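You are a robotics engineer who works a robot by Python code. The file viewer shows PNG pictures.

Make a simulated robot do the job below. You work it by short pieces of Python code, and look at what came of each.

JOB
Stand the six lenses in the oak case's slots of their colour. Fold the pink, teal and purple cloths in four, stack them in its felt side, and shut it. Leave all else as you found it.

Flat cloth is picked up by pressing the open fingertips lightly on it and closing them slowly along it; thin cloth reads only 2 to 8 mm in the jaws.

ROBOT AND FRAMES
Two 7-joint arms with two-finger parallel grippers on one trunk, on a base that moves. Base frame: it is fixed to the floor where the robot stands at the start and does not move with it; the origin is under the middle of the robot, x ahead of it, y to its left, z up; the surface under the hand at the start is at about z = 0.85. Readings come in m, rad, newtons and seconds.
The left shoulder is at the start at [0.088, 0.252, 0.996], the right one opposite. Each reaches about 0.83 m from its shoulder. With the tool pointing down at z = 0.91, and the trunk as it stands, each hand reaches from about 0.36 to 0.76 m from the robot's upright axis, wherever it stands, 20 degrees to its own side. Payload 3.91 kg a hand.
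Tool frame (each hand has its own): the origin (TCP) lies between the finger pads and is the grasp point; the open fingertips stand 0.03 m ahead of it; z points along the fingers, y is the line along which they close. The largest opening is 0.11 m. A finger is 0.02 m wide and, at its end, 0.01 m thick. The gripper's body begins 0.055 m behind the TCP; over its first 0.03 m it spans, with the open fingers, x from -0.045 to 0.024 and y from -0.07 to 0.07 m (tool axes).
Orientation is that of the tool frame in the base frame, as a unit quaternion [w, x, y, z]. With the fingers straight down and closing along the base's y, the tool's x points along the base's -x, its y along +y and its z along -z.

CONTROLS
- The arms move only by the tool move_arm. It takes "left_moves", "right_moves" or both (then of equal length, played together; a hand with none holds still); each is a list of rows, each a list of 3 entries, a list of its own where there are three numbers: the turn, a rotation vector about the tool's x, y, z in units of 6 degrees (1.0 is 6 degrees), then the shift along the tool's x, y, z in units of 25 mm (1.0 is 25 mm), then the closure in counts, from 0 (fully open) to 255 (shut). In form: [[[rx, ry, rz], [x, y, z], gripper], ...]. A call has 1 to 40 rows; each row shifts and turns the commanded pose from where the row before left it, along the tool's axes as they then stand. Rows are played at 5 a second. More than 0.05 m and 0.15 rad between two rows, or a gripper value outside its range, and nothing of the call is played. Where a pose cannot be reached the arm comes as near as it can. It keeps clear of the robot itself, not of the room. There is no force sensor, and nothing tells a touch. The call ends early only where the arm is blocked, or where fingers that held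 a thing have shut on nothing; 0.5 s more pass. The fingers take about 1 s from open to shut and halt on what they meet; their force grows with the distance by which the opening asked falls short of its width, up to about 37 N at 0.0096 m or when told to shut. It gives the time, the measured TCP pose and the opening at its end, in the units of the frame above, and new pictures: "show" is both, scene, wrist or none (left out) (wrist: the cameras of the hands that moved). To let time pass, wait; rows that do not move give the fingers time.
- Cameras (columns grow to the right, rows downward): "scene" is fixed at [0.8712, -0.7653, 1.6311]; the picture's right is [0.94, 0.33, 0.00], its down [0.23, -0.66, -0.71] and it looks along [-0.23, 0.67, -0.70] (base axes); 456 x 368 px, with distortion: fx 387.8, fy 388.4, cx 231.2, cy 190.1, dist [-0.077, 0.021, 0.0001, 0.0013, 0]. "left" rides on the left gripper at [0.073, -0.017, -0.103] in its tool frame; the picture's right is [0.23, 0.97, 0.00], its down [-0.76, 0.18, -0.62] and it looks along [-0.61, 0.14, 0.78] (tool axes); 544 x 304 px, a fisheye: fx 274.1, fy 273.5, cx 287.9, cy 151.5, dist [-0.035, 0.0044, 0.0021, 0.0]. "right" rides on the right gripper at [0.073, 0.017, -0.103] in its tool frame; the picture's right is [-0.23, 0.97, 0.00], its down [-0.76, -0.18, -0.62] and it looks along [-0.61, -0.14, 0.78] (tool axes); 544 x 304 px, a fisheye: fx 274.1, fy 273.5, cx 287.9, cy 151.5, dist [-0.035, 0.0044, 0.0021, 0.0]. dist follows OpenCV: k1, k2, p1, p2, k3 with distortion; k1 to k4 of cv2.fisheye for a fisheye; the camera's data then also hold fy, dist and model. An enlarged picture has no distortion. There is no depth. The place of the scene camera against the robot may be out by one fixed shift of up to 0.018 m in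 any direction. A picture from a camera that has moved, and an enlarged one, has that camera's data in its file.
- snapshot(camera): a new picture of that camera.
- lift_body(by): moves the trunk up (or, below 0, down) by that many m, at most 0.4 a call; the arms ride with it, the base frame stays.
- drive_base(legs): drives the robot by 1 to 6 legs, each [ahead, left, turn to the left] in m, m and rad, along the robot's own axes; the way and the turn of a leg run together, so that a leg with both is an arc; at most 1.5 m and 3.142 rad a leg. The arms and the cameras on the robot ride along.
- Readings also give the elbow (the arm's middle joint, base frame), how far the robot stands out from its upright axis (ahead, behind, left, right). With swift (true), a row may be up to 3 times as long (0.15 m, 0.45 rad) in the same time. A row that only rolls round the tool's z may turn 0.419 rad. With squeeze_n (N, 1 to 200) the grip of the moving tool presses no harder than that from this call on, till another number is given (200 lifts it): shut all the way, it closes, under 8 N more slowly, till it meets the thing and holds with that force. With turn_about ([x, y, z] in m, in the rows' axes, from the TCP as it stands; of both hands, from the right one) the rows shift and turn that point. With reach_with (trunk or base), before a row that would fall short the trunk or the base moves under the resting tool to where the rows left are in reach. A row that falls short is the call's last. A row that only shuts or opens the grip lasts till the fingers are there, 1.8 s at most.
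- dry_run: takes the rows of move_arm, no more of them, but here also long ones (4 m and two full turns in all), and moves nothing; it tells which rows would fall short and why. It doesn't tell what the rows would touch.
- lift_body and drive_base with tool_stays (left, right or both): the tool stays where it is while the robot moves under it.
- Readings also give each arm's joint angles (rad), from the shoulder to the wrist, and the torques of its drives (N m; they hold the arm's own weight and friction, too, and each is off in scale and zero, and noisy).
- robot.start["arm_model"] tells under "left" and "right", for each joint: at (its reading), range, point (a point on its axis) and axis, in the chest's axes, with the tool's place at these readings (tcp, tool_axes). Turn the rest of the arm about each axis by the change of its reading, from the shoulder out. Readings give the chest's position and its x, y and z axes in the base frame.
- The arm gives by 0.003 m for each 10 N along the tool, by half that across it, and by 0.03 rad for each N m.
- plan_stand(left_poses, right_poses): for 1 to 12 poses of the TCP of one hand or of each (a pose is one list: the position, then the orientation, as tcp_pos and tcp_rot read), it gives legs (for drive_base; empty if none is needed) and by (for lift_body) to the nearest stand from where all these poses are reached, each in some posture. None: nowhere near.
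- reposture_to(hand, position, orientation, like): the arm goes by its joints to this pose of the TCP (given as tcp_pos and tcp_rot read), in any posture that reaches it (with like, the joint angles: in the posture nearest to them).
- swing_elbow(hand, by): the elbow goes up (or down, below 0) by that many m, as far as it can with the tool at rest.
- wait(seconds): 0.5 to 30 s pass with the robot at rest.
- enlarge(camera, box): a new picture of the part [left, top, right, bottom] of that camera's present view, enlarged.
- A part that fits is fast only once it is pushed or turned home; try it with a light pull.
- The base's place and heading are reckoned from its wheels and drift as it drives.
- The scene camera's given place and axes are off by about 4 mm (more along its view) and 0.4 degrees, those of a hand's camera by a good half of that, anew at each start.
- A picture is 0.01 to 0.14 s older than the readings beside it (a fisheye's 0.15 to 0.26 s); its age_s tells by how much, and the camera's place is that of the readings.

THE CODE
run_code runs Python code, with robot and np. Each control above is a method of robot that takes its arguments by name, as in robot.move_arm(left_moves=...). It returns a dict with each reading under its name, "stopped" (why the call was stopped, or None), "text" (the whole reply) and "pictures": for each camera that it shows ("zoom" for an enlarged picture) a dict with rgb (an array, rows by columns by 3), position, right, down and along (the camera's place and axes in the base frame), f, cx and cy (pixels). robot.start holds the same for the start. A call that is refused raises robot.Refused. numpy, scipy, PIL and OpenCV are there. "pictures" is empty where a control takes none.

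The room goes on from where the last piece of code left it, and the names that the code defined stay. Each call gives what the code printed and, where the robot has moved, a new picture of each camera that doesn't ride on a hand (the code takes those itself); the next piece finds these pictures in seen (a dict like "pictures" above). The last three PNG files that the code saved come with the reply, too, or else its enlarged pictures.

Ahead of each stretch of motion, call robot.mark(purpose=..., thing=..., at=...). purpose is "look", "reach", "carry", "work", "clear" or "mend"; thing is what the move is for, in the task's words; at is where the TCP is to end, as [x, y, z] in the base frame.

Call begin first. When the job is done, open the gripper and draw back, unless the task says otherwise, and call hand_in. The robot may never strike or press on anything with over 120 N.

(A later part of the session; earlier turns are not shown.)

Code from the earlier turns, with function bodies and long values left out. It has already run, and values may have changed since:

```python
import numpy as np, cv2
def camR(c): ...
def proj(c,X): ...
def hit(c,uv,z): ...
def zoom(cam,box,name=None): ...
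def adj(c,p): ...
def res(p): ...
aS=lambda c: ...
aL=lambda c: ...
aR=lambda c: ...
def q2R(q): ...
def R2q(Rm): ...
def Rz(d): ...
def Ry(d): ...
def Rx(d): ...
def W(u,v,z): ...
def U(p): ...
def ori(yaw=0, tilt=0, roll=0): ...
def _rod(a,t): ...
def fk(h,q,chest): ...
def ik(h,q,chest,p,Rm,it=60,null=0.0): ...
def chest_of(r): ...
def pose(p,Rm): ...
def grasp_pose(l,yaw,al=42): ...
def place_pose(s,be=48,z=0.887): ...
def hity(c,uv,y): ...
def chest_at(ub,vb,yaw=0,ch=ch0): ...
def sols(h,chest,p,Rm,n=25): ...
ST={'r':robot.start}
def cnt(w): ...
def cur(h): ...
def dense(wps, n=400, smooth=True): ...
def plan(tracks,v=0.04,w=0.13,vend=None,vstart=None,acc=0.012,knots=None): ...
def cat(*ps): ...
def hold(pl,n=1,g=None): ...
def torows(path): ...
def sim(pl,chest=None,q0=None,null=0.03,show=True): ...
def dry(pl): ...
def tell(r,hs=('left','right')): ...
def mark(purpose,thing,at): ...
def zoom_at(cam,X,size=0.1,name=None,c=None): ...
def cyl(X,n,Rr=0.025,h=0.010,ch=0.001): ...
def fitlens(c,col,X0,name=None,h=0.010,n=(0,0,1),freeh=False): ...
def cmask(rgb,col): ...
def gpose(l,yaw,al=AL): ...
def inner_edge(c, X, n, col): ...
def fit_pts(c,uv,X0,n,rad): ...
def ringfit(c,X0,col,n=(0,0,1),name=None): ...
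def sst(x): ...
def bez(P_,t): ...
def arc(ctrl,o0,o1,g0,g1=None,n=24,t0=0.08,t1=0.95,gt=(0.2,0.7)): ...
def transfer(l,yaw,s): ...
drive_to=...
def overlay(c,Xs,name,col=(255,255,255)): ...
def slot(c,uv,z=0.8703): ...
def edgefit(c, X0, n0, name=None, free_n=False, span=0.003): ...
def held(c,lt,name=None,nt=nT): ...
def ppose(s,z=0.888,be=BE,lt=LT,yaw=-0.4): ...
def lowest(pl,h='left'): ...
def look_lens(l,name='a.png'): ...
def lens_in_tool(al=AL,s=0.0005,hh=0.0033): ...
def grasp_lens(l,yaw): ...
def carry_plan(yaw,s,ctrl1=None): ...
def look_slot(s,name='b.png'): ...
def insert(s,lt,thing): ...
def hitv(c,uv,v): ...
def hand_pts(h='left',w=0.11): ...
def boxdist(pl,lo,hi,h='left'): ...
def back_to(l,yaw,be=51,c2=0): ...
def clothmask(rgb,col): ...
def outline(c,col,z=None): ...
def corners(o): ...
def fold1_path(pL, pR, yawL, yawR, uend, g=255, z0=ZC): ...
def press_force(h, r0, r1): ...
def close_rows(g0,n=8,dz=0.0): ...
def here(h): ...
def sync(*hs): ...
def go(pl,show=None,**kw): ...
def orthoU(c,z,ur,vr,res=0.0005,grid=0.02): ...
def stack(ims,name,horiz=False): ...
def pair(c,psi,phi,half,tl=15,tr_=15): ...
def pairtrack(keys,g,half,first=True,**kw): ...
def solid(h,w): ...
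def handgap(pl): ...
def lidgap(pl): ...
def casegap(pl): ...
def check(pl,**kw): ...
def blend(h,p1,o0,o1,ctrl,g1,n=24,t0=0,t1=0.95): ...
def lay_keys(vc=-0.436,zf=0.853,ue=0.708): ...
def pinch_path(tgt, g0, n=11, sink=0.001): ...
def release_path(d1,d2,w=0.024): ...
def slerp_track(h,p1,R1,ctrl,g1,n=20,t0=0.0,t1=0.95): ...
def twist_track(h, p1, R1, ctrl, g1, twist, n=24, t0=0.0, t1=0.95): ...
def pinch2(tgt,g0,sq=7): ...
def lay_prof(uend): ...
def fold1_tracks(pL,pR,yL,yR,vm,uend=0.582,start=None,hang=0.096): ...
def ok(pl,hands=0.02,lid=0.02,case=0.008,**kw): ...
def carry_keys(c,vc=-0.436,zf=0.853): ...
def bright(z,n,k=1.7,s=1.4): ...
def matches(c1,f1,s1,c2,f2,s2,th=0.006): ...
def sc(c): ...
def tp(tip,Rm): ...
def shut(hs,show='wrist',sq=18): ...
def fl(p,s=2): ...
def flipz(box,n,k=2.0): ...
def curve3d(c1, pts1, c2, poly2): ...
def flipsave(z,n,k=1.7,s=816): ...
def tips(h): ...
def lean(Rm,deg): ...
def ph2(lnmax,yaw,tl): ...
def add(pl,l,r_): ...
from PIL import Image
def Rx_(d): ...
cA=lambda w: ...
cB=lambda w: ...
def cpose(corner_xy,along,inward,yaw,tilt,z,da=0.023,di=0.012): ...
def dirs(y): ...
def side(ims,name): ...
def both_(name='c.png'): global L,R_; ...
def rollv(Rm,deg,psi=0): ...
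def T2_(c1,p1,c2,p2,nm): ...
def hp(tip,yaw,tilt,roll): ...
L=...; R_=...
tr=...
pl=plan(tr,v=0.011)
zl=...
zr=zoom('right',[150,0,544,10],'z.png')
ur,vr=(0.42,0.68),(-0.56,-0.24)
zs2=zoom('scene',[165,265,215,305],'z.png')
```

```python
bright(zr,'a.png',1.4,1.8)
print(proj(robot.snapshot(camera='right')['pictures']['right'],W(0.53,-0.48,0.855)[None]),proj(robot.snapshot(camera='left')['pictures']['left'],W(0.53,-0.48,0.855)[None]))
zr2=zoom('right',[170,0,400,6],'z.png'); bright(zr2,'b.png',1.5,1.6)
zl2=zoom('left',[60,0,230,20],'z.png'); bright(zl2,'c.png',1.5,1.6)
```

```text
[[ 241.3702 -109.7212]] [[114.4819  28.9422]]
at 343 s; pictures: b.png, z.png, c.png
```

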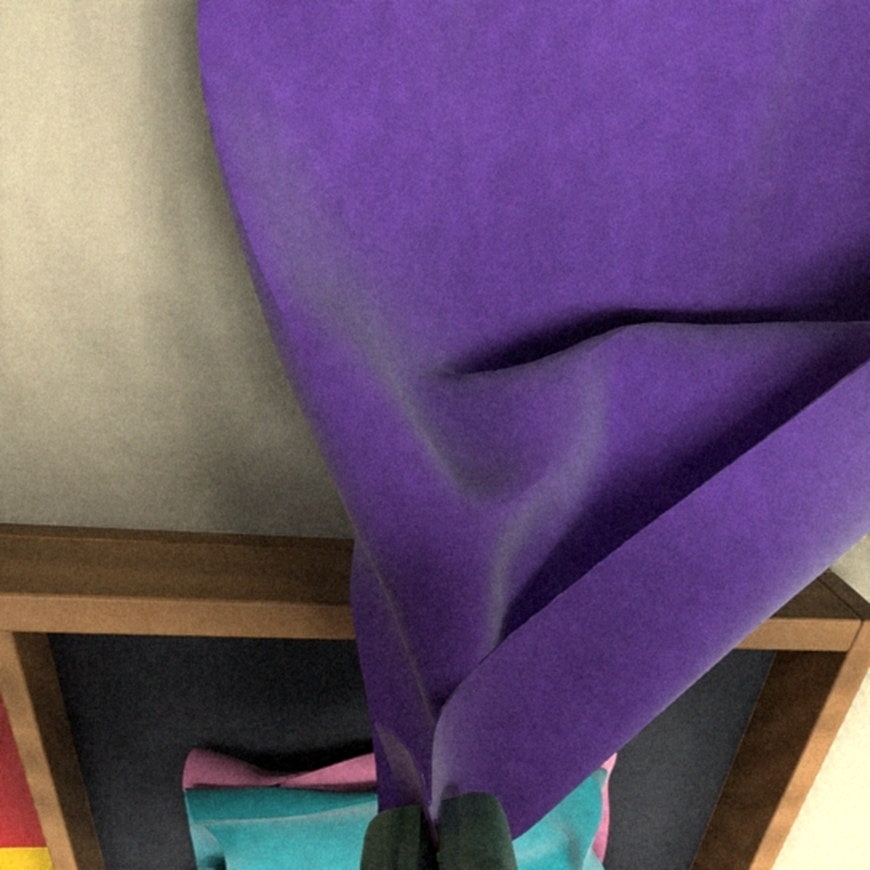

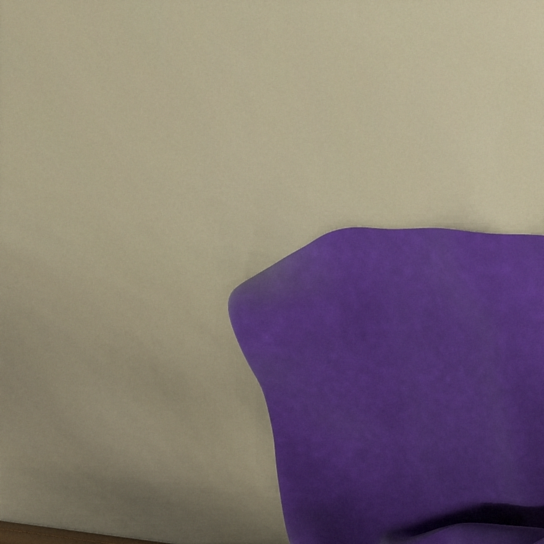

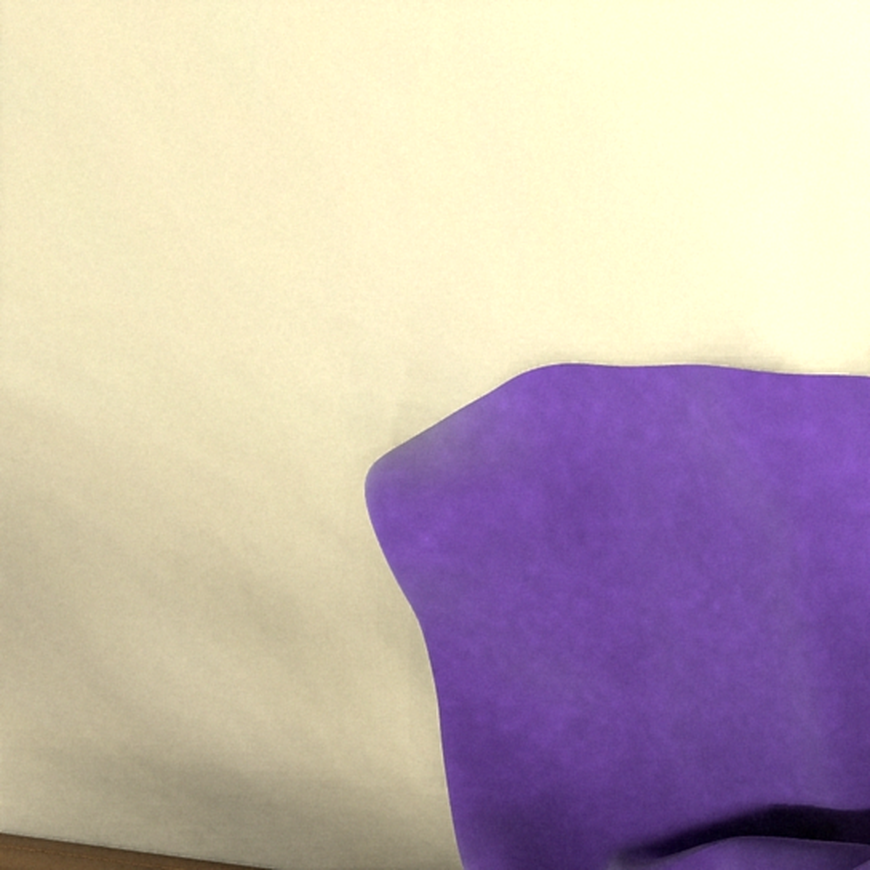

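```python
print(ST['r']['stands out'],ST['r']['robot x, y, heading'],U(np.array(ST['r']['chest position'])))
am=robot.start['arm_model']['left']
print(am if not isinstance(am,dict) else {k:(v if k!='joints' else [j['range'] for j in v]) for k,v in am.items()})
s=robot.snapshot(camera='scene')['pictures']['scene']
z=zoom('scene',[0,0,60,368],'a.png')
ims=[]
for k in ('left','right'):
    im=robot.start['pictures'][k]['rgb']; ims.append(Image.fromarray(im).resize((1088,608),Image.LANCZOS))
stack(ims,'b.png')
print([U(hit(sc(s),p,0.0)).round(2) for p in [(0,100),(0,200),(0,300),(0,367),(62,115),(122,40)]])
```

```text
[0.63, 0.3, 0.45, 0.41] [0.1373, -0.3829, 0.193] [ 0.115  -0.4007  1.1034]
{'at': [2.89096, 0.10018, -1.50255, 1.15349, -0.96028, 1.94831, -1.94499], 'range': [[-1.15192, 2.96706], [-0.40143, 2.56563], [-2.56563, 2.56563], [0.03491, 2.51327], [-2.86234, 2.86234], [-2.00713, 2.00713], [-3.00197, 3.00197]], 'point': [[0.02, 0.182, 0.0], [0.02, 0.252, 0.0], [0.0446, 0.262, 0.0962], [0.1009, 0.2555, 0.3242], [0.1143, 0.1851, 0.3979], [0.1273, 0.004, 0.5012], [0.1595, 0.0042, 0.4566]], 'axis': [[0.0, -1.0, 0.0], [-0.9688, 0.0, 0.2479], [-0.2467, -0.1, -0.9639], [0.9682, -0.0678, -0.2408], [-0.0623, 0.8669, -0.4945], [0.7535, 0.3657, 0.5463], [-0.5854, -0.0048, 0.8107]], 'slides': [False, False, False, False, False, False, False], 'tcp': [0.2385, 0.0049, 0.3471], 'tool_axes': [[-0.8107, -0.0003, -0.5854], [-0.0031, 1.0, 0.0038], [0.5854, 0.0048, -0.8107]]}
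[array([[-1.52,  1.49,  0.  ]]), array([[-0.87,  0.44,  0.  ]]), array([[-0.5 , -0.18,  0.  ]]), array([[-0.33, -0.47,  0.  ]]), array([[-0.9 ,  1.34,  0.  ]]), array([[-0.9,  2.7,  0. ]])]
at 343 s; pictures: a.png, b.png
```

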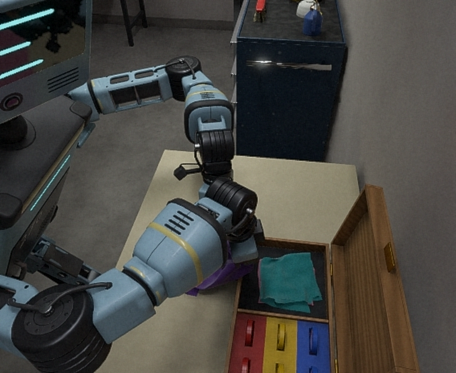

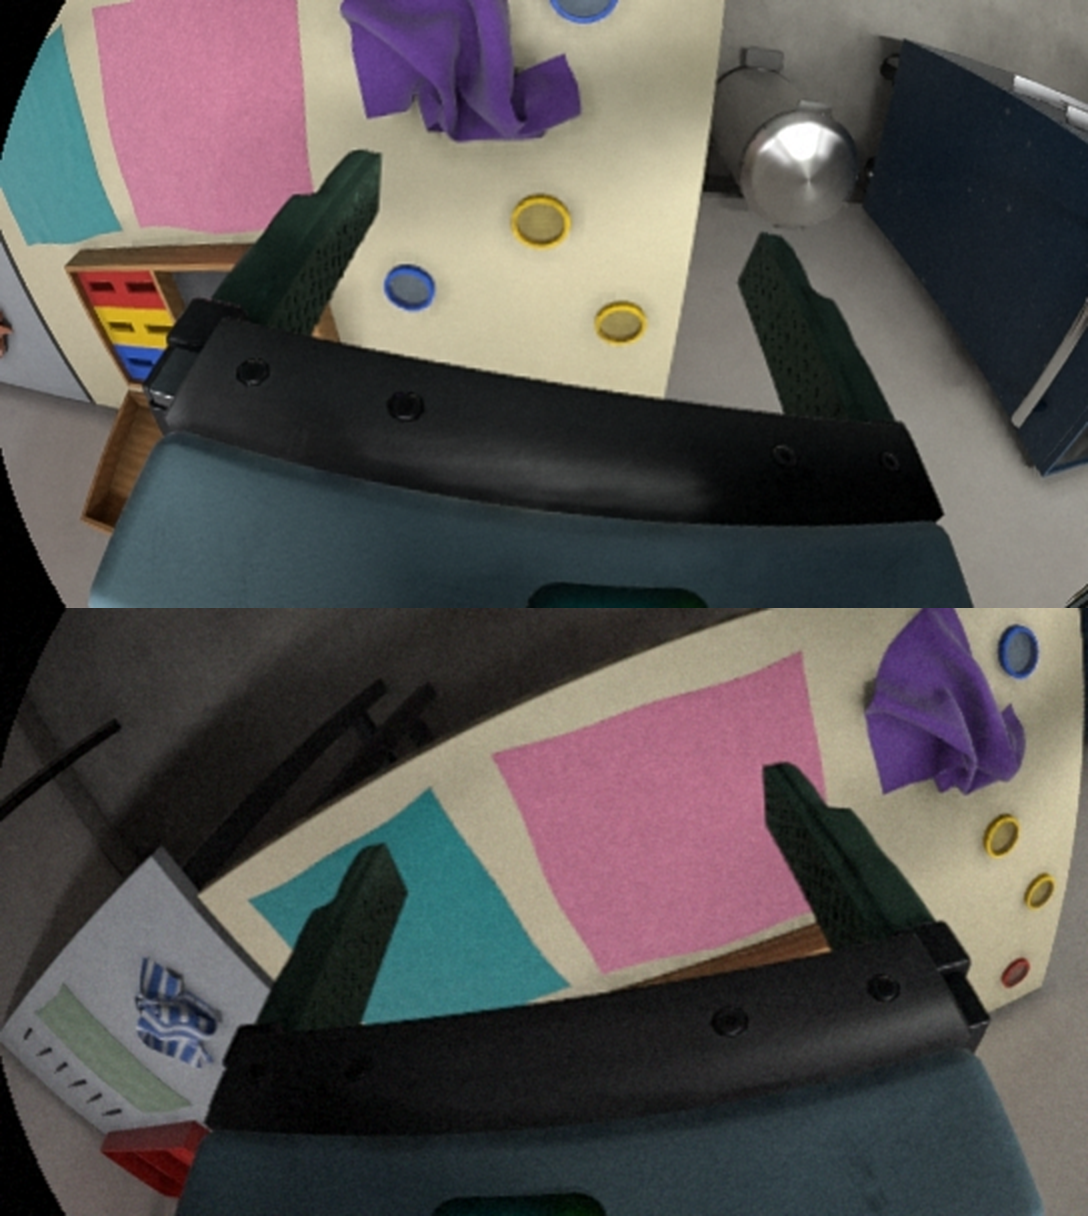

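```python
tr={'left':[here('left'),hp((0.548,-0.321,0.96),-15,0,-8),hp((0.505,-0.318,1.035),-22,-2,-8),hp((0.455,-0.317,1.068),-25,-4,-8),hp((0.402,-0.317,1.072),-25,-6,-8)],
    'right':[here('right'),hp((0.592,-0.472,0.998),12,6,8),hp((0.525,-0.479,1.07),7,2,8),hp((0.467,-0.481,1.103),4,-1,8),hp((0.412,-0.481,1.107),4,-3,8)]}
pl=plan(tr,v=0.024)
print([round(float(np.linalg.norm((a[0]+a[1][:,2]*0.03)-(b[0]+b[1][:,2]*0.03))),3) for a,b in zip(pl['left'],pl['right'])])
if ok(pl,hands=0.014):
    mark('mend','purple cloth',pl['right'][-1][0])
    r=go(pl)
    zl=zoom('left',[40,0,360,140],'z.png'); zr=zoom('right',[240,0,540,130],'z.png')
    zs=zoom('scene',[90,130,210,285],'z.png')
    bright(zl,'b.png',1.7,1.6); bright(zr,'c.png',1.7,1.6); bright(zs,'a.png',1.7,2.5)
```

```text
[0.161, 0.16, 0.16, 0.161, 0.162, 0.162, 0.164, 0.165, 0.166, 0.167, 0.168, 0.168, 0.168, 0.168, 0.168]
left n 14 maxerr 0.0 min elbow z 1.128 min margin 0.34 q [ 2.51  0.56 -1.36  2.07 -0.96  1.66 -1.98]
right n 14 maxerr 0.0 min elbow z 1.153 min margin 0.31 q [ 2.54  0.55 -1.31  1.99  2.19 -1.7   1.51]
gaps: hands 0.04 lid 0.178 case 0.057
DRY 14 rows: every row is in reach
left uvz [ 0.404  -0.314   1.1009] w 0.0021 elbow [0.4  0.   1.22] q [ 2.51  0.56 -1.37  2.07 -0.96  1.66 -1.97]
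right uvz [ 0.4131 -0.4856  1.1368] w 0.0021 elbow [ 0.38 -0.81  1.25] q [ 2.65  0.57 -1.44  2.    2.24 -1.61  1.45]
t 345.8 stopped None
 err left [-0.0008  0.0002 -0.0008] [ 0.12 -0.02  0.27]
 err right [-0.0005 -0.0005  0.0001] [ 0.18  0.23 -0.17]
at 348 s; pictures: scene, b.png, c.png, a.png
```

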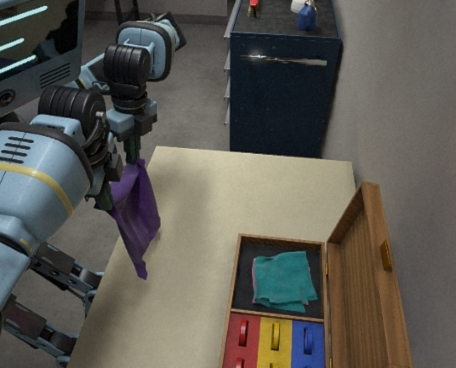

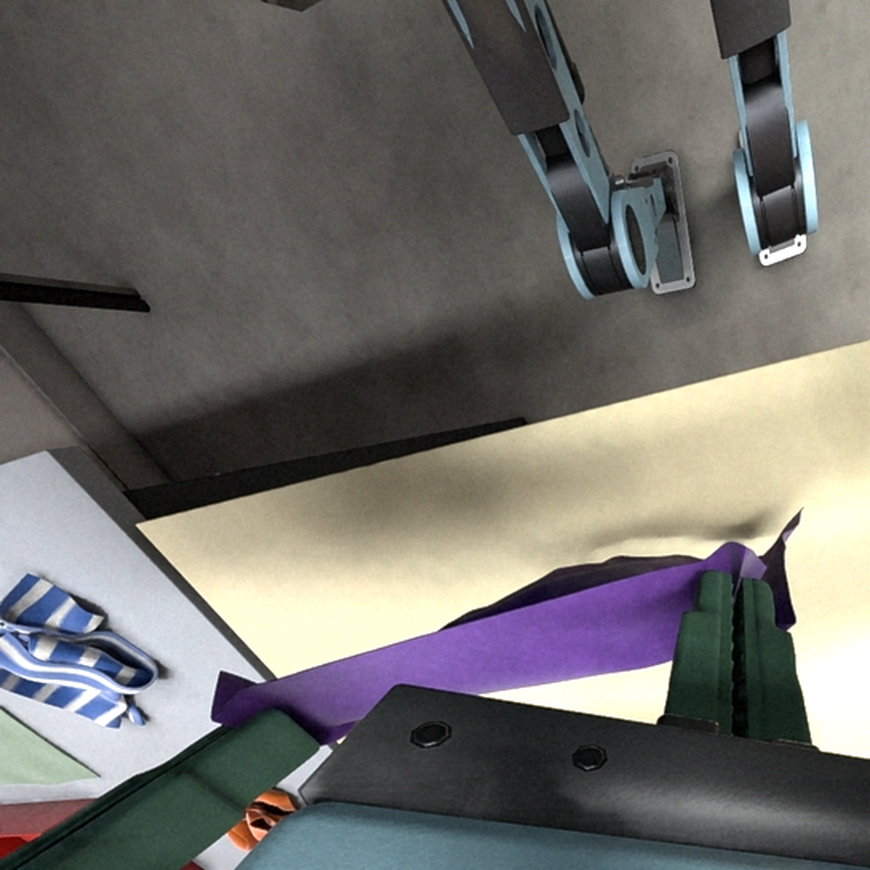

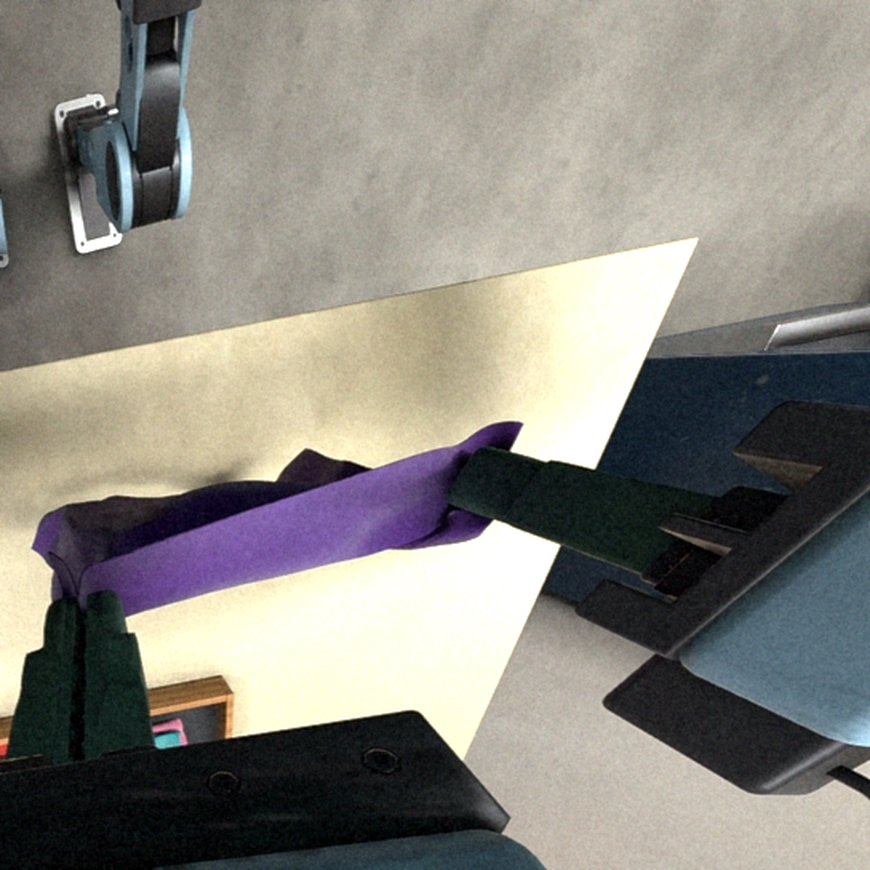

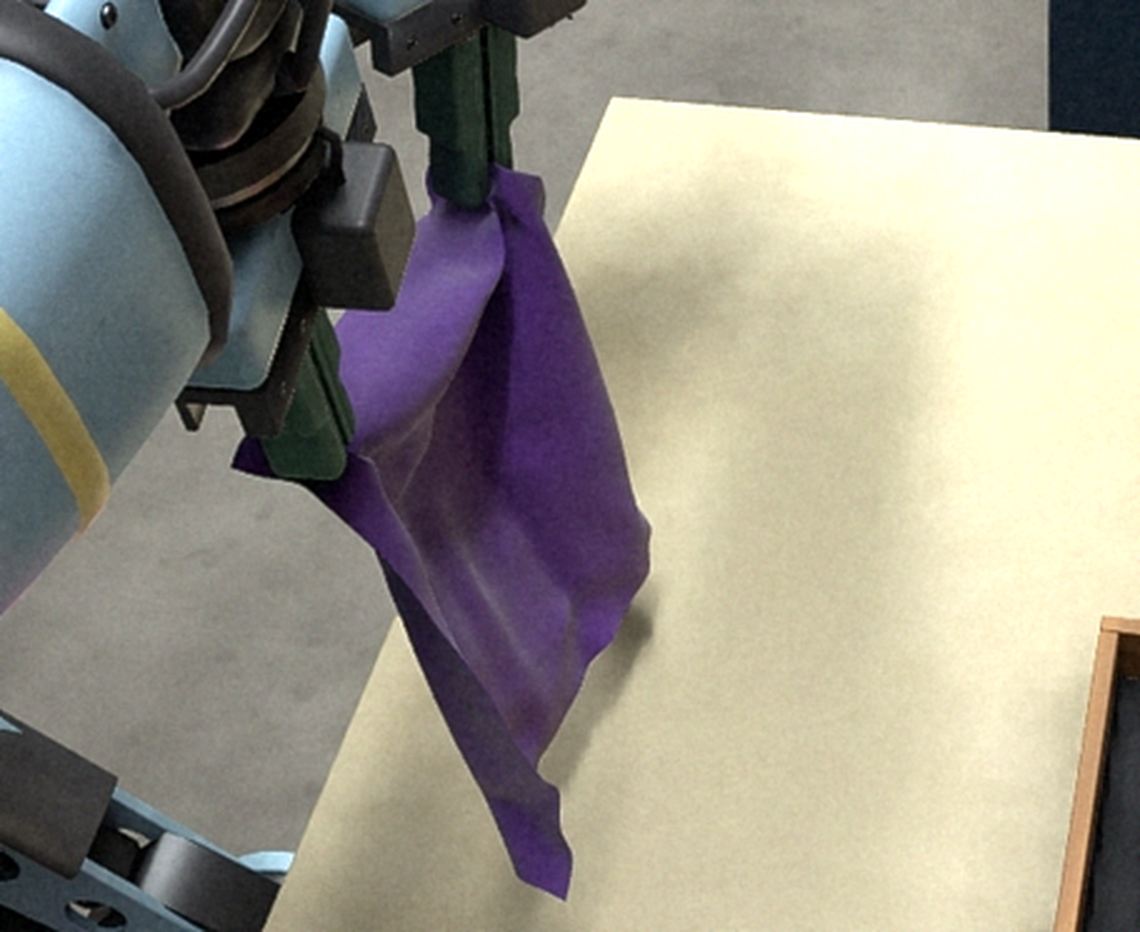

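```python
SS=sc(zs)
T2_(SS,(566/2.5,900/2.5),zr,(32/1.6,548/1.6),'D')
T2_(zl,(803/1.6,507/1.6),zr,(306/1.6,449/1.6),'C')
for nm,px in [('ridge',(650,565)),('e1',(610,640)),('e3',(538,768)),('k',(558,790))]:
    for z in (0.875,0.89,0.905):
        X=hit(SS,(px[0]/2.5,px[1]/2.5),z); print(nm,U(X).round(3),(proj(zl,X)*1.6).round(0),(proj(zr,X)*1.6).round(0))
mark('mend','purple cloth',W(0.25,-0.40,1.12))
r=drive_to(-0.10,-0.4026,-0.24); sync()
print(tips('left'),tips('right'))
both_()
```

```text
D [ 0.457 -0.501  0.887] [0.0078, 0.0078]
C [ 0.42  -0.293  0.893] [0.0007, 0.0007]
ridge [[ 0.447 -0.325  0.875]] [[764. 544.]] [[251. 493.]]
ridge [[ 0.452 -0.337  0.89 ]] [[748. 560.]] [[244. 506.]]
ridge [[ 0.458 -0.349  0.905]] [[731. 577.]] [[236. 521.]]
e1 [[ 0.441 -0.366  0.875]] [[710. 545.]] [[201. 495.]]
e1 [[ 0.447 -0.378  0.89 ]] [[694. 561.]] [[193. 509.]]
e1 [[ 0.452 -0.389  0.905]] [[678. 578.]] [[185. 524.]]
e3 [[ 0.431 -0.431  0.875]] [[628. 546.]] [[119. 498.]]
e3 [[ 0.436 -0.441  0.89 ]] [[612. 562.]] [[111. 512.]]
e3 [[ 0.442 -0.452  0.905]] [[596. 578.]] [[102. 527.]]
k [[ 0.442 -0.44   0.875]] [[622. 561.]] [[110. 514.]]
k [[ 0.447 -0.45   0.89 ]] [[607. 576.]] [[102. 528.]]
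k [[ 0.452 -0.46   0.905]] [[591. 592.]] [[ 93. 543.]]
base [-0.0963 -0.3966  0.    ] -0.1273229949489476 stopped None
[ 0.2407 -0.3159  1.0716] [ 0.2514 -0.4808  1.1073]
at 351 s; pictures: scene, c.png
```

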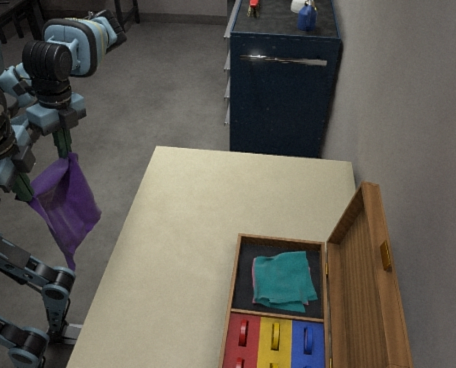

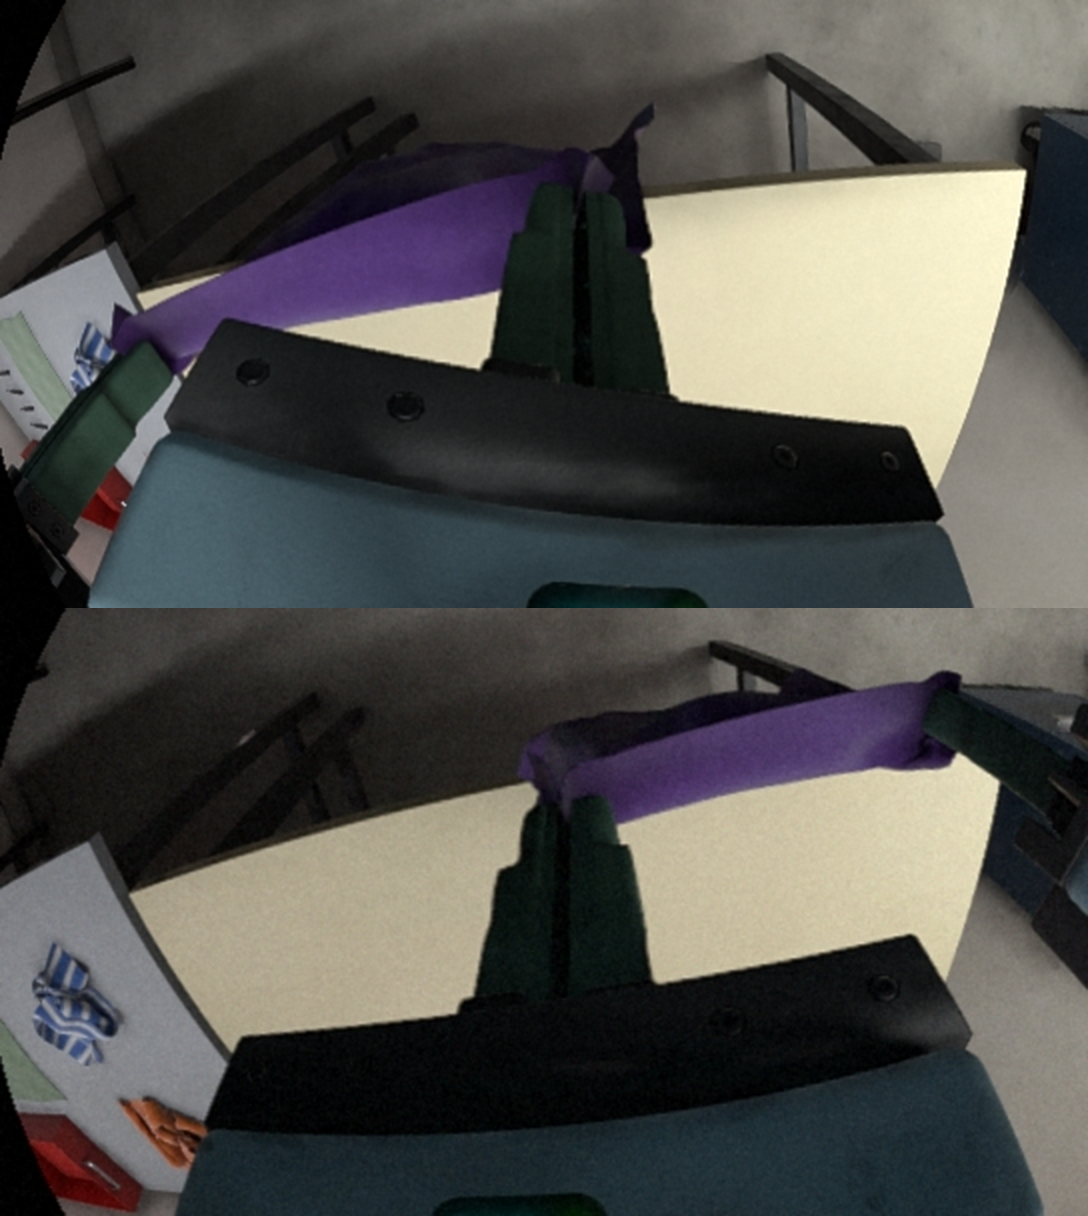

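```python
KS=[(0.253,1.04),(0.268,0.985),(0.31,0.956),(0.38,0.950),(0.455,0.949)]
tr={'left':[here('left')],'right':[here('right')]}
for i,(u_,z_) in enumerate(KS):
    f=(i+1)/len(KS)
    tr['left'].append(hp((u_-0.011,-0.316,z_-0.037),-25+8*f,-6+6*f,-8)); tr['right'].append(hp((u_,-0.480,z_),4,-3+5*f,8))
pl=plan(tr,v=[0.026,0.024,0.02,0.018,0.016])
if ok(pl,hands=0.014):
    mark('mend','purple cloth',pl['right'][-1][0])
    r=go(pl)
    zl=zoom('left',[70,0,400,60],'z.png'); zr=zoom('right',[150,0,544,10],'z.png')
    zs=zoom('scene',[70,170,210,310],'z.png')
    bright(zl,'b.png',1.5,1.6); bright(zr,'c.png',1.5,1.6); bright(zs,'a.png',1.7,2.2)
```

```text
left n 18 maxerr 0.0 min elbow z 1.116 min margin 0.29 q [ 2.16  0.47 -1.56  1.58 -1.45  1.49 -2.33]
right n 18 maxerr 0.0 min elbow z 1.15 min margin 0.33 q [ 2.28  0.45 -1.62  1.54  1.77 -1.47  1.02]
gaps: hands 0.048 lid 0.372 case 0.187
DRY 18 rows: every row is in reach
left uvz [ 0.444  -0.3117  0.9407] w 0.0021 elbow [ 0.28 -0.02  1.12] q [ 2.19  0.48 -1.6   1.58 -1.43  1.46 -2.33]
right uvz [ 0.4545 -0.4843  0.9777] w 0.0021 elbow [ 0.28 -0.77  1.16] q [ 2.32  0.44 -1.68  1.54  1.82 -1.42  1.01]
t 358.4 stopped None
 err left [ 0.      0.0001 -0.001 ] [-0.16 -0.1  -0.04]
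 err right [ 0.0005 -0.0001 -0.001 ] [0.09 0.22 0.06]
at 359 s; pictures: scene, b.png, c.png, a.png
```

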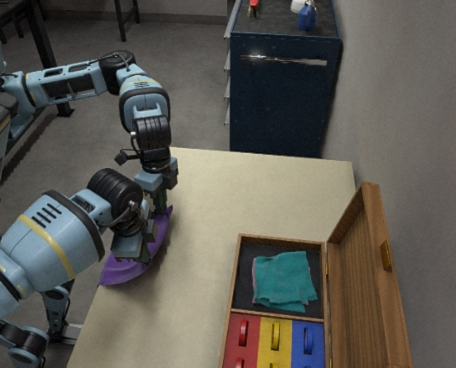

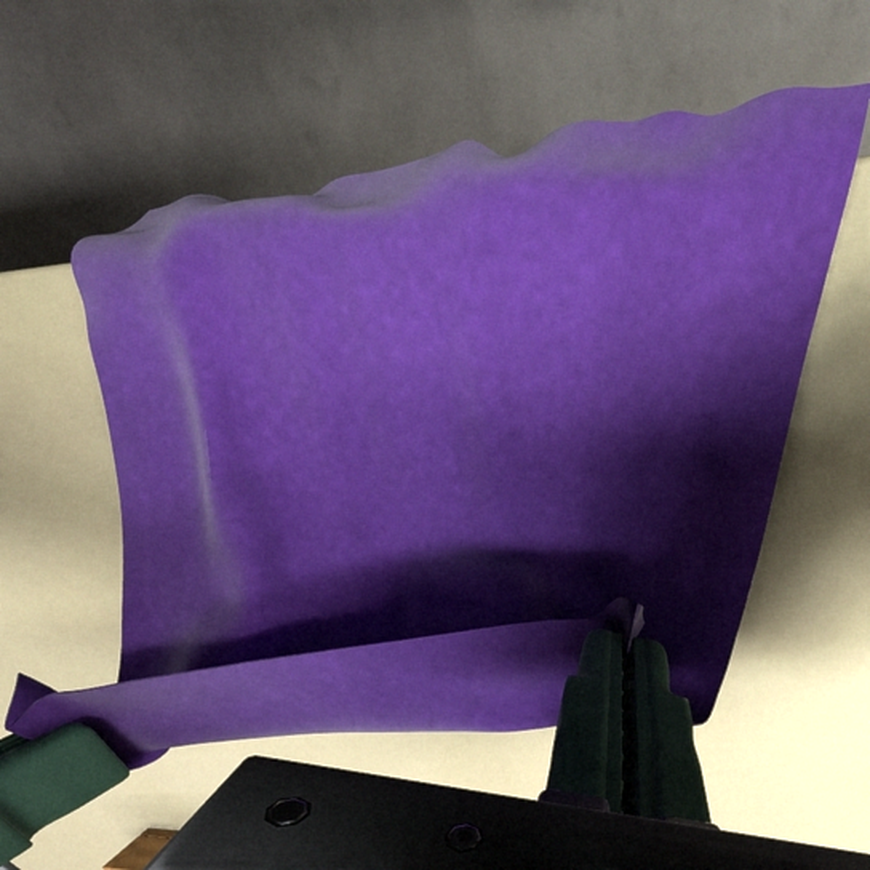

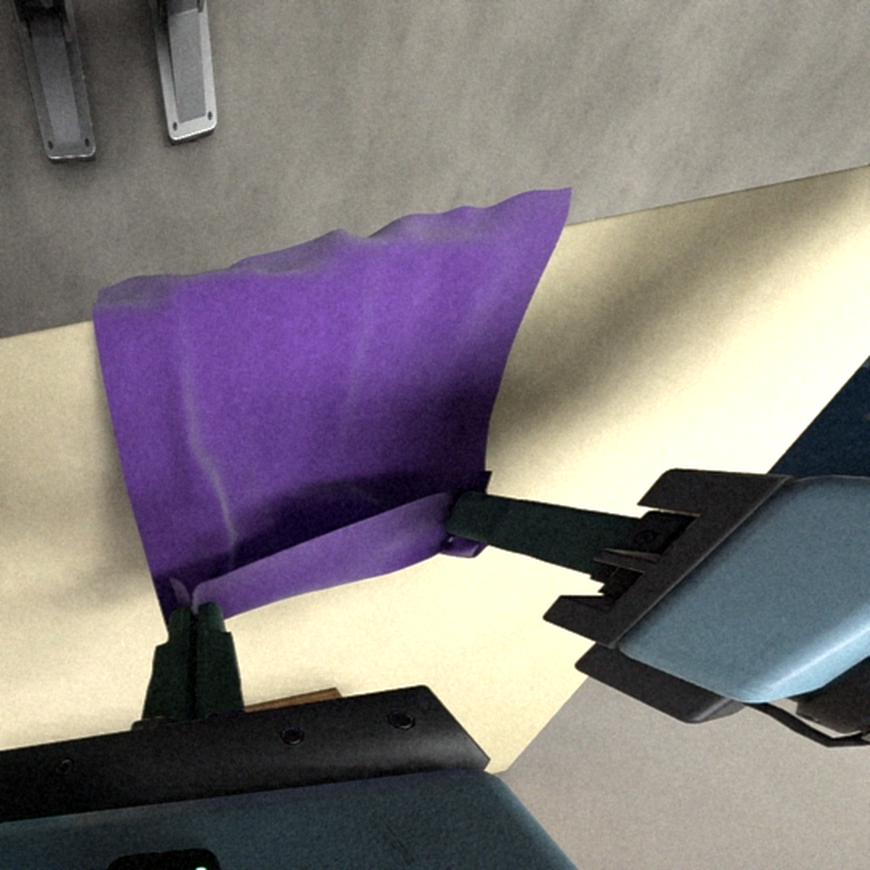

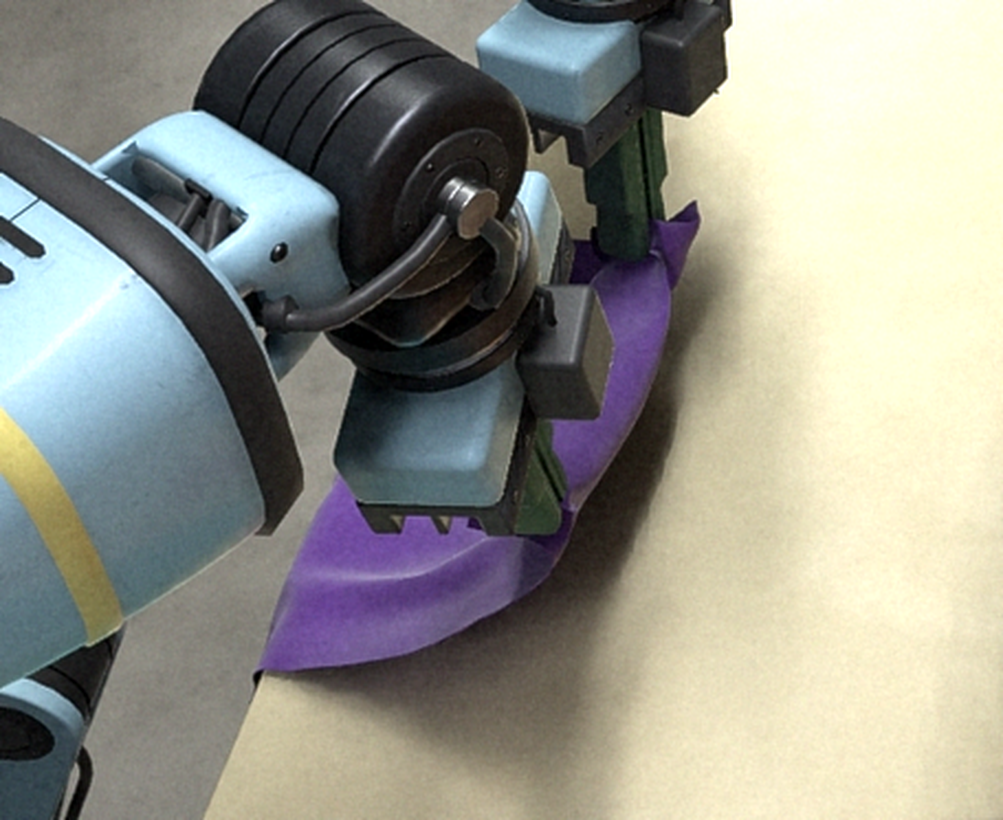

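```python
mark('work','purple cloth',W(0.60,-0.40,0.96))
r=drive_to(0.052,-0.40,-0.13); sync()
print(tips('left'),tips('right'))
zl=zoom('left',[70,0,420,60],'z.png'); zr=zoom('right',[150,0,544,10],'z.png')
bright(zl,'b.png',1.4,1.6); bright(zr,'c.png',1.4,1.6)
ur,vr=(0.42,0.68),(-0.56,-0.24)
side([orthoU(zl,0.848,ur,vr,0.0005),orthoU(zr,0.848,ur,vr,0.0005)],'a.png')
```

```text
base [ 0.0522 -0.4013  0.    ] 0.3310432411557116 stopped None
[ 0.5947 -0.3195  0.9116] [ 0.6062 -0.4834  0.9485]
at 360 s; pictures: scene, b.png, c.png, a.png
```

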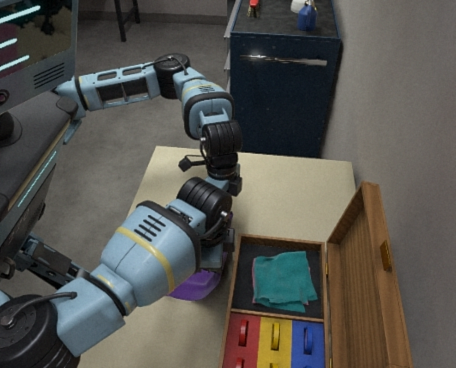

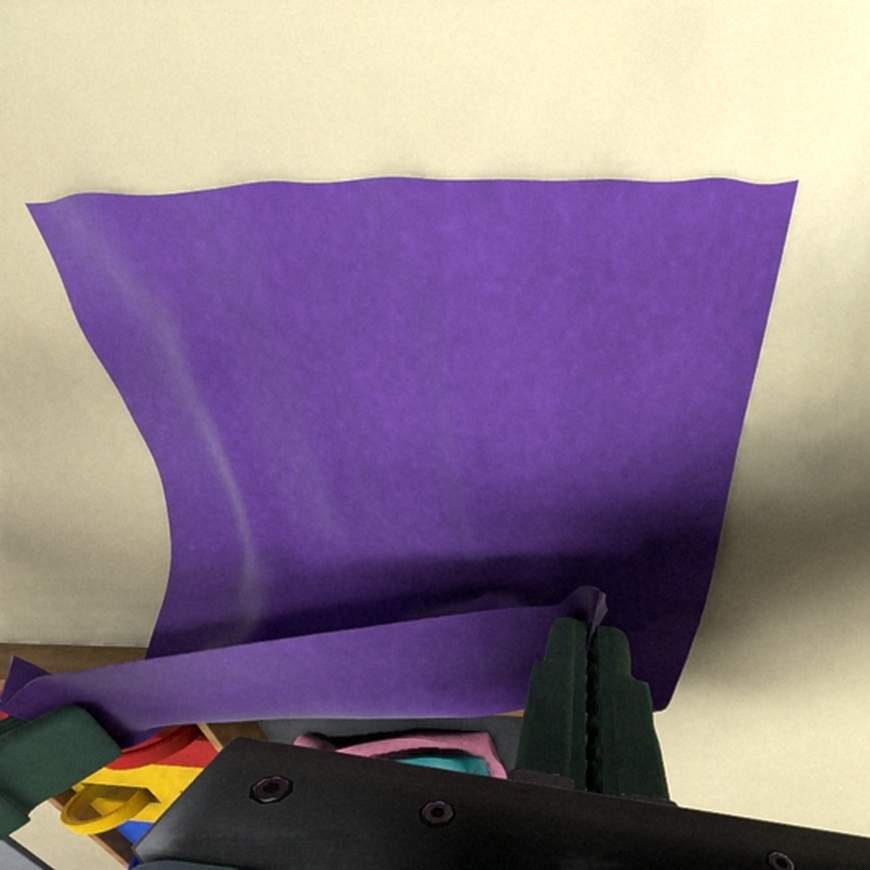

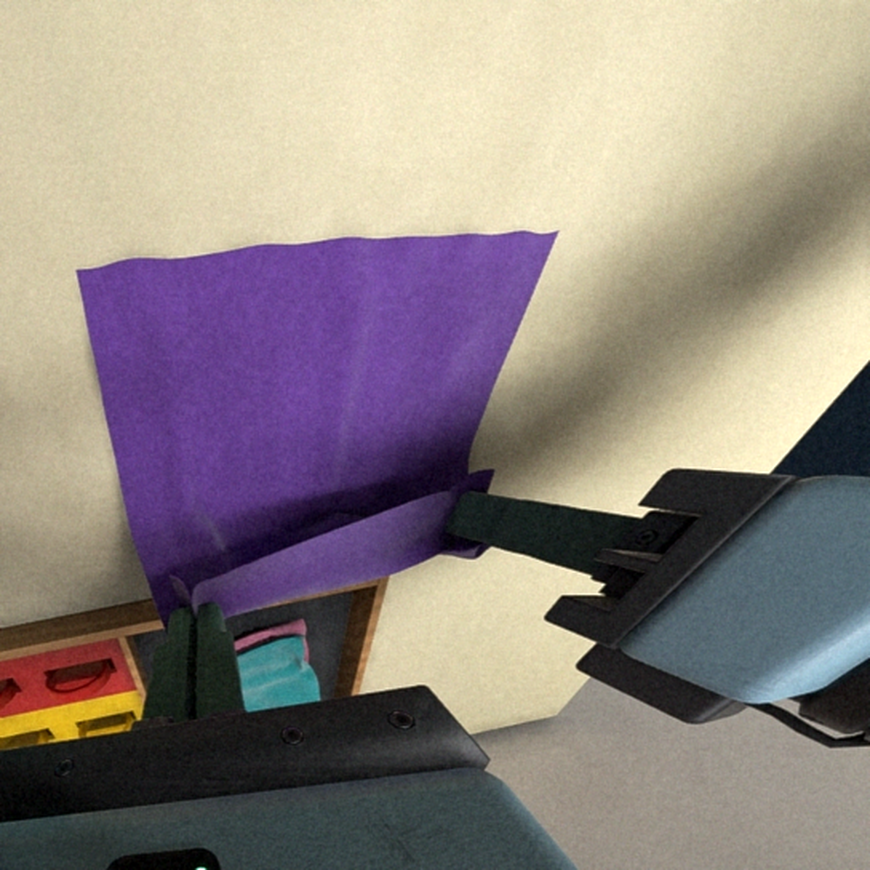

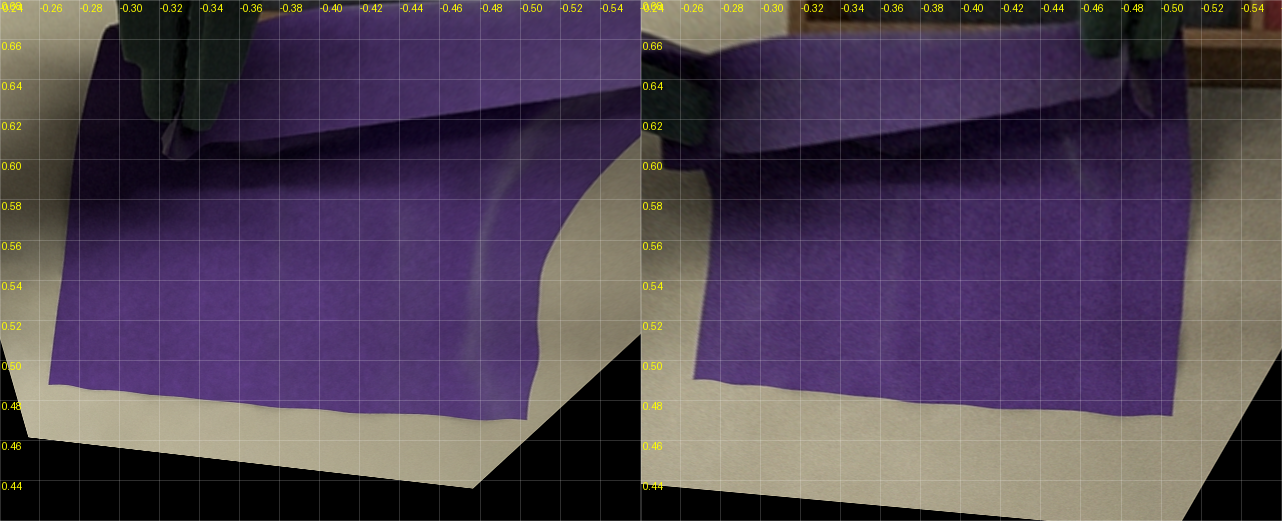

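```python
Cc=np.array([0.489,-0.2655]); Dc=np.array([0.471,-0.5045]); e_=(Dc-Cc)/np.linalg.norm(Dc-Cc); a_=np.array([-e_[1],e_[0]]); hd=np.degrees(np.arctan2(a_[1],a_[0])); print(e_,a_,hd)
tl,trr=tips('left'),tips('right')
print('left a,e',(tl[:2]-Cc)@a_,(tl[:2]-Cc)@e_,'right',(trr[:2]-Dc)@a_,(trr[:2]-Dc)@e_)
KL=[(0.094,0.045,0.056),(0.068,0.044,0.046),(0.046,0.043,0.035),(0.030,0.043,0.024)]
KR=[(0.112,-0.032,0.084),(0.078,-0.033,0.061),(0.050,-0.034,0.040),(0.032,-0.034,0.024)]
tr={'left':[here('left')],'right':[here('right')]}
for i,(kl,kr) in enumerate(zip(KL,KR)):
    f=(i+1)/4
    tr['left'].append(hp((*(Cc+kl[0]*a_+kl[1]*e_),0.847+kl[2]),-17+(hd+17)*f,0,-8*(1-f))); tr['right'].append(hp((*(Dc+kr[0]*a_+kr[1]*e_),0.847+kr[2]),4+(hd-4)*f,2*(1-f),8*(1-f)))
pl=plan(tr,v=0.012)
print([round(float(np.linalg.norm((a[0]+a[1][:,2]*0.03)-(b[0]+b[1][:,2]*0.03))),3) for a,b in zip(pl['left'],pl['right'])])
if ok(pl,hands=0.012):
    mark('work','purple cloth',pl['right'][-1][0])
    r=go(pl)
    both_()
    zl=zoom('left',[130,0,420,200],'z.png'); zr=zoom('right',[160,0,470,200],'z.png')
    ur,vr=(0.42,0.64),(-0.54,-0.22)
    side([orthoU(zl,0.848,ur,vr,0.0005),orthoU(zr,0.848,ur,vr,0.0005)],'a.png')
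    zs=zoom('scene',[140,185,250,310],'z.png'); bright(zs,'b.png',1.6,2); both_()
```

```text
[-0.0751 -0.9972] [ 0.9972 -0.0751] -4.307032186002323
left a,e 0.1094537529128448 0.04591015779461898 right 0.13323431044159406 -0.031154819139660533
[0.168, 0.167, 0.166, 0.165, 0.165, 0.164, 0.164, 0.163, 0.163, 0.163, 0.163, 0.163]
left n 11 maxerr 0.0 min elbow z 1.119 min margin 0.53 q [ 2.19  0.51 -1.69  1.89 -1.52  1.47 -1.84]
right n 11 maxerr 0.0 min elbow z 1.129 min margin 0.57 q [ 2.21  0.44 -1.72  1.89  1.64 -1.44  1.51]
gaps: hands 0.017 lid 0.222 case 0.048
DRY 11 rows: every row is in reach
left uvz [ 0.5166 -0.3098  0.9005] w 0.0021 elbow [ 0.43 -0.02  1.12] q [ 2.17  0.51 -1.69  1.89 -1.53  1.48 -1.85]
right uvz [ 0.506  -0.473   0.9003] w 0.0018 elbow [ 0.43 -0.77  1.15] q [ 2.27  0.43 -1.8   1.88  1.68 -1.38  1.5 ]
t 363.0 stopped None
 err left [ 0.0009  0.0008 -0.0005] [ 0.11  0.01 -0.34]
 err right [ 0.0006 -0.     -0.0007] [-0.01  0.23 -0.11]
at 363 s; pictures: scene, z.png, b.png, c.png
```

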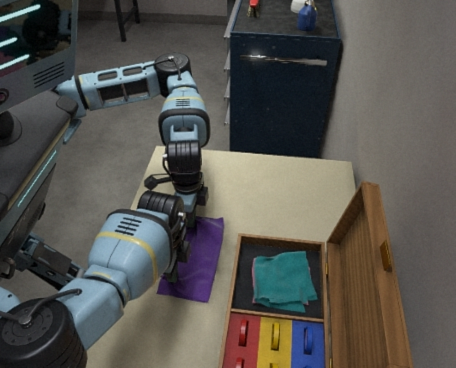

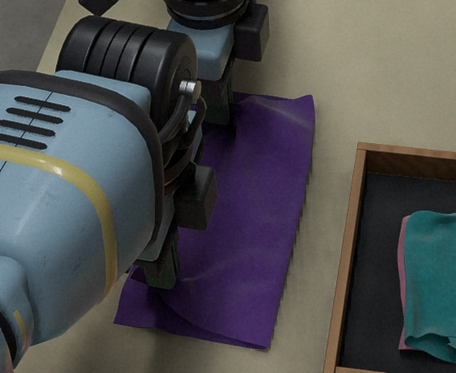

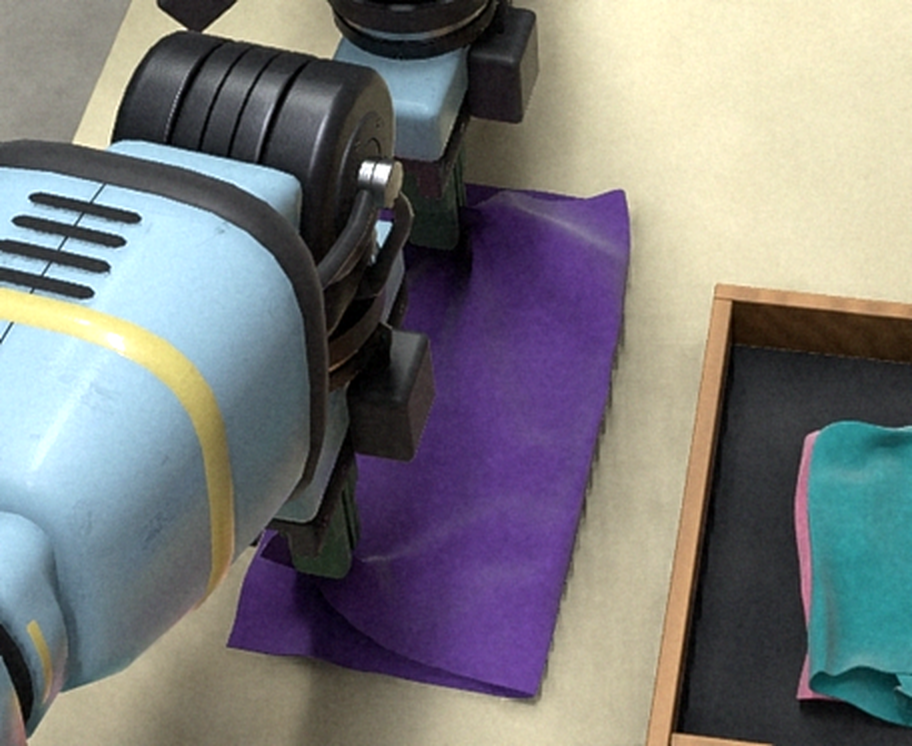

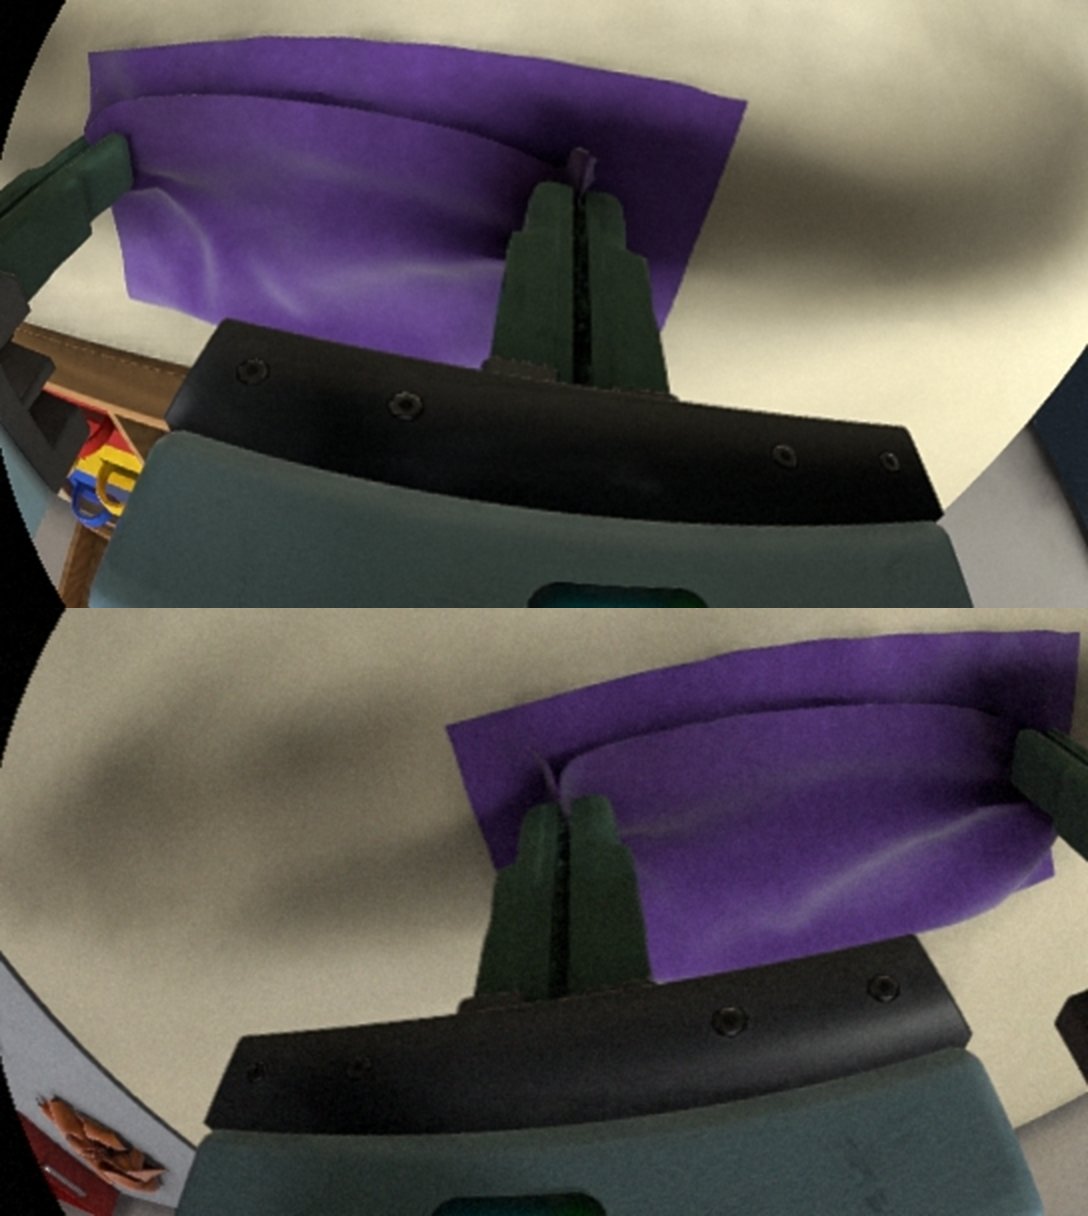

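```python
print('C',U(hit(L,(747/2,101/2),0.848)).round(4),U(hit(R_,(1079/2,(633-608)/2),0.848)).round(4))
print('D',U(hit(L,(89/2,52/2),0.848)).round(4),U(hit(R_,(446/2,(726-608)/2),0.848)).round(4),U(hit(sc(zs),(227/2,647/2),0.848)).round(4))
print('fold',U(hit(sc(zs),(533/2,697/2),0.851)).round(4),U(hit(sc(zs),(626/2,191/2),0.856)).round(4))
bright(zl,'b.png',1.8,1.8); bright(zr,'c.png',1.8,1.8)
ur,vr=(0.42,0.64),(-0.54,-0.22)
side([orthoU(L,0.852,ur,vr,0.0005),orthoU(R_,0.852,ur,vr,0.0005)],'a.png')
```

```text
C [[ 0.4801 -0.2635  0.848 ]] [[ 0.4813 -0.2662  0.848 ]]
D [[ 0.4723 -0.4995  0.848 ]] [[ 0.4725 -0.5039  0.848 ]] [[ 0.4759 -0.5028  0.848 ]]
fold [[ 0.5937 -0.5095  0.851 ]] [[ 0.5917 -0.2642  0.856 ]]
at 363 s; pictures: b.png, c.png, a.png
```

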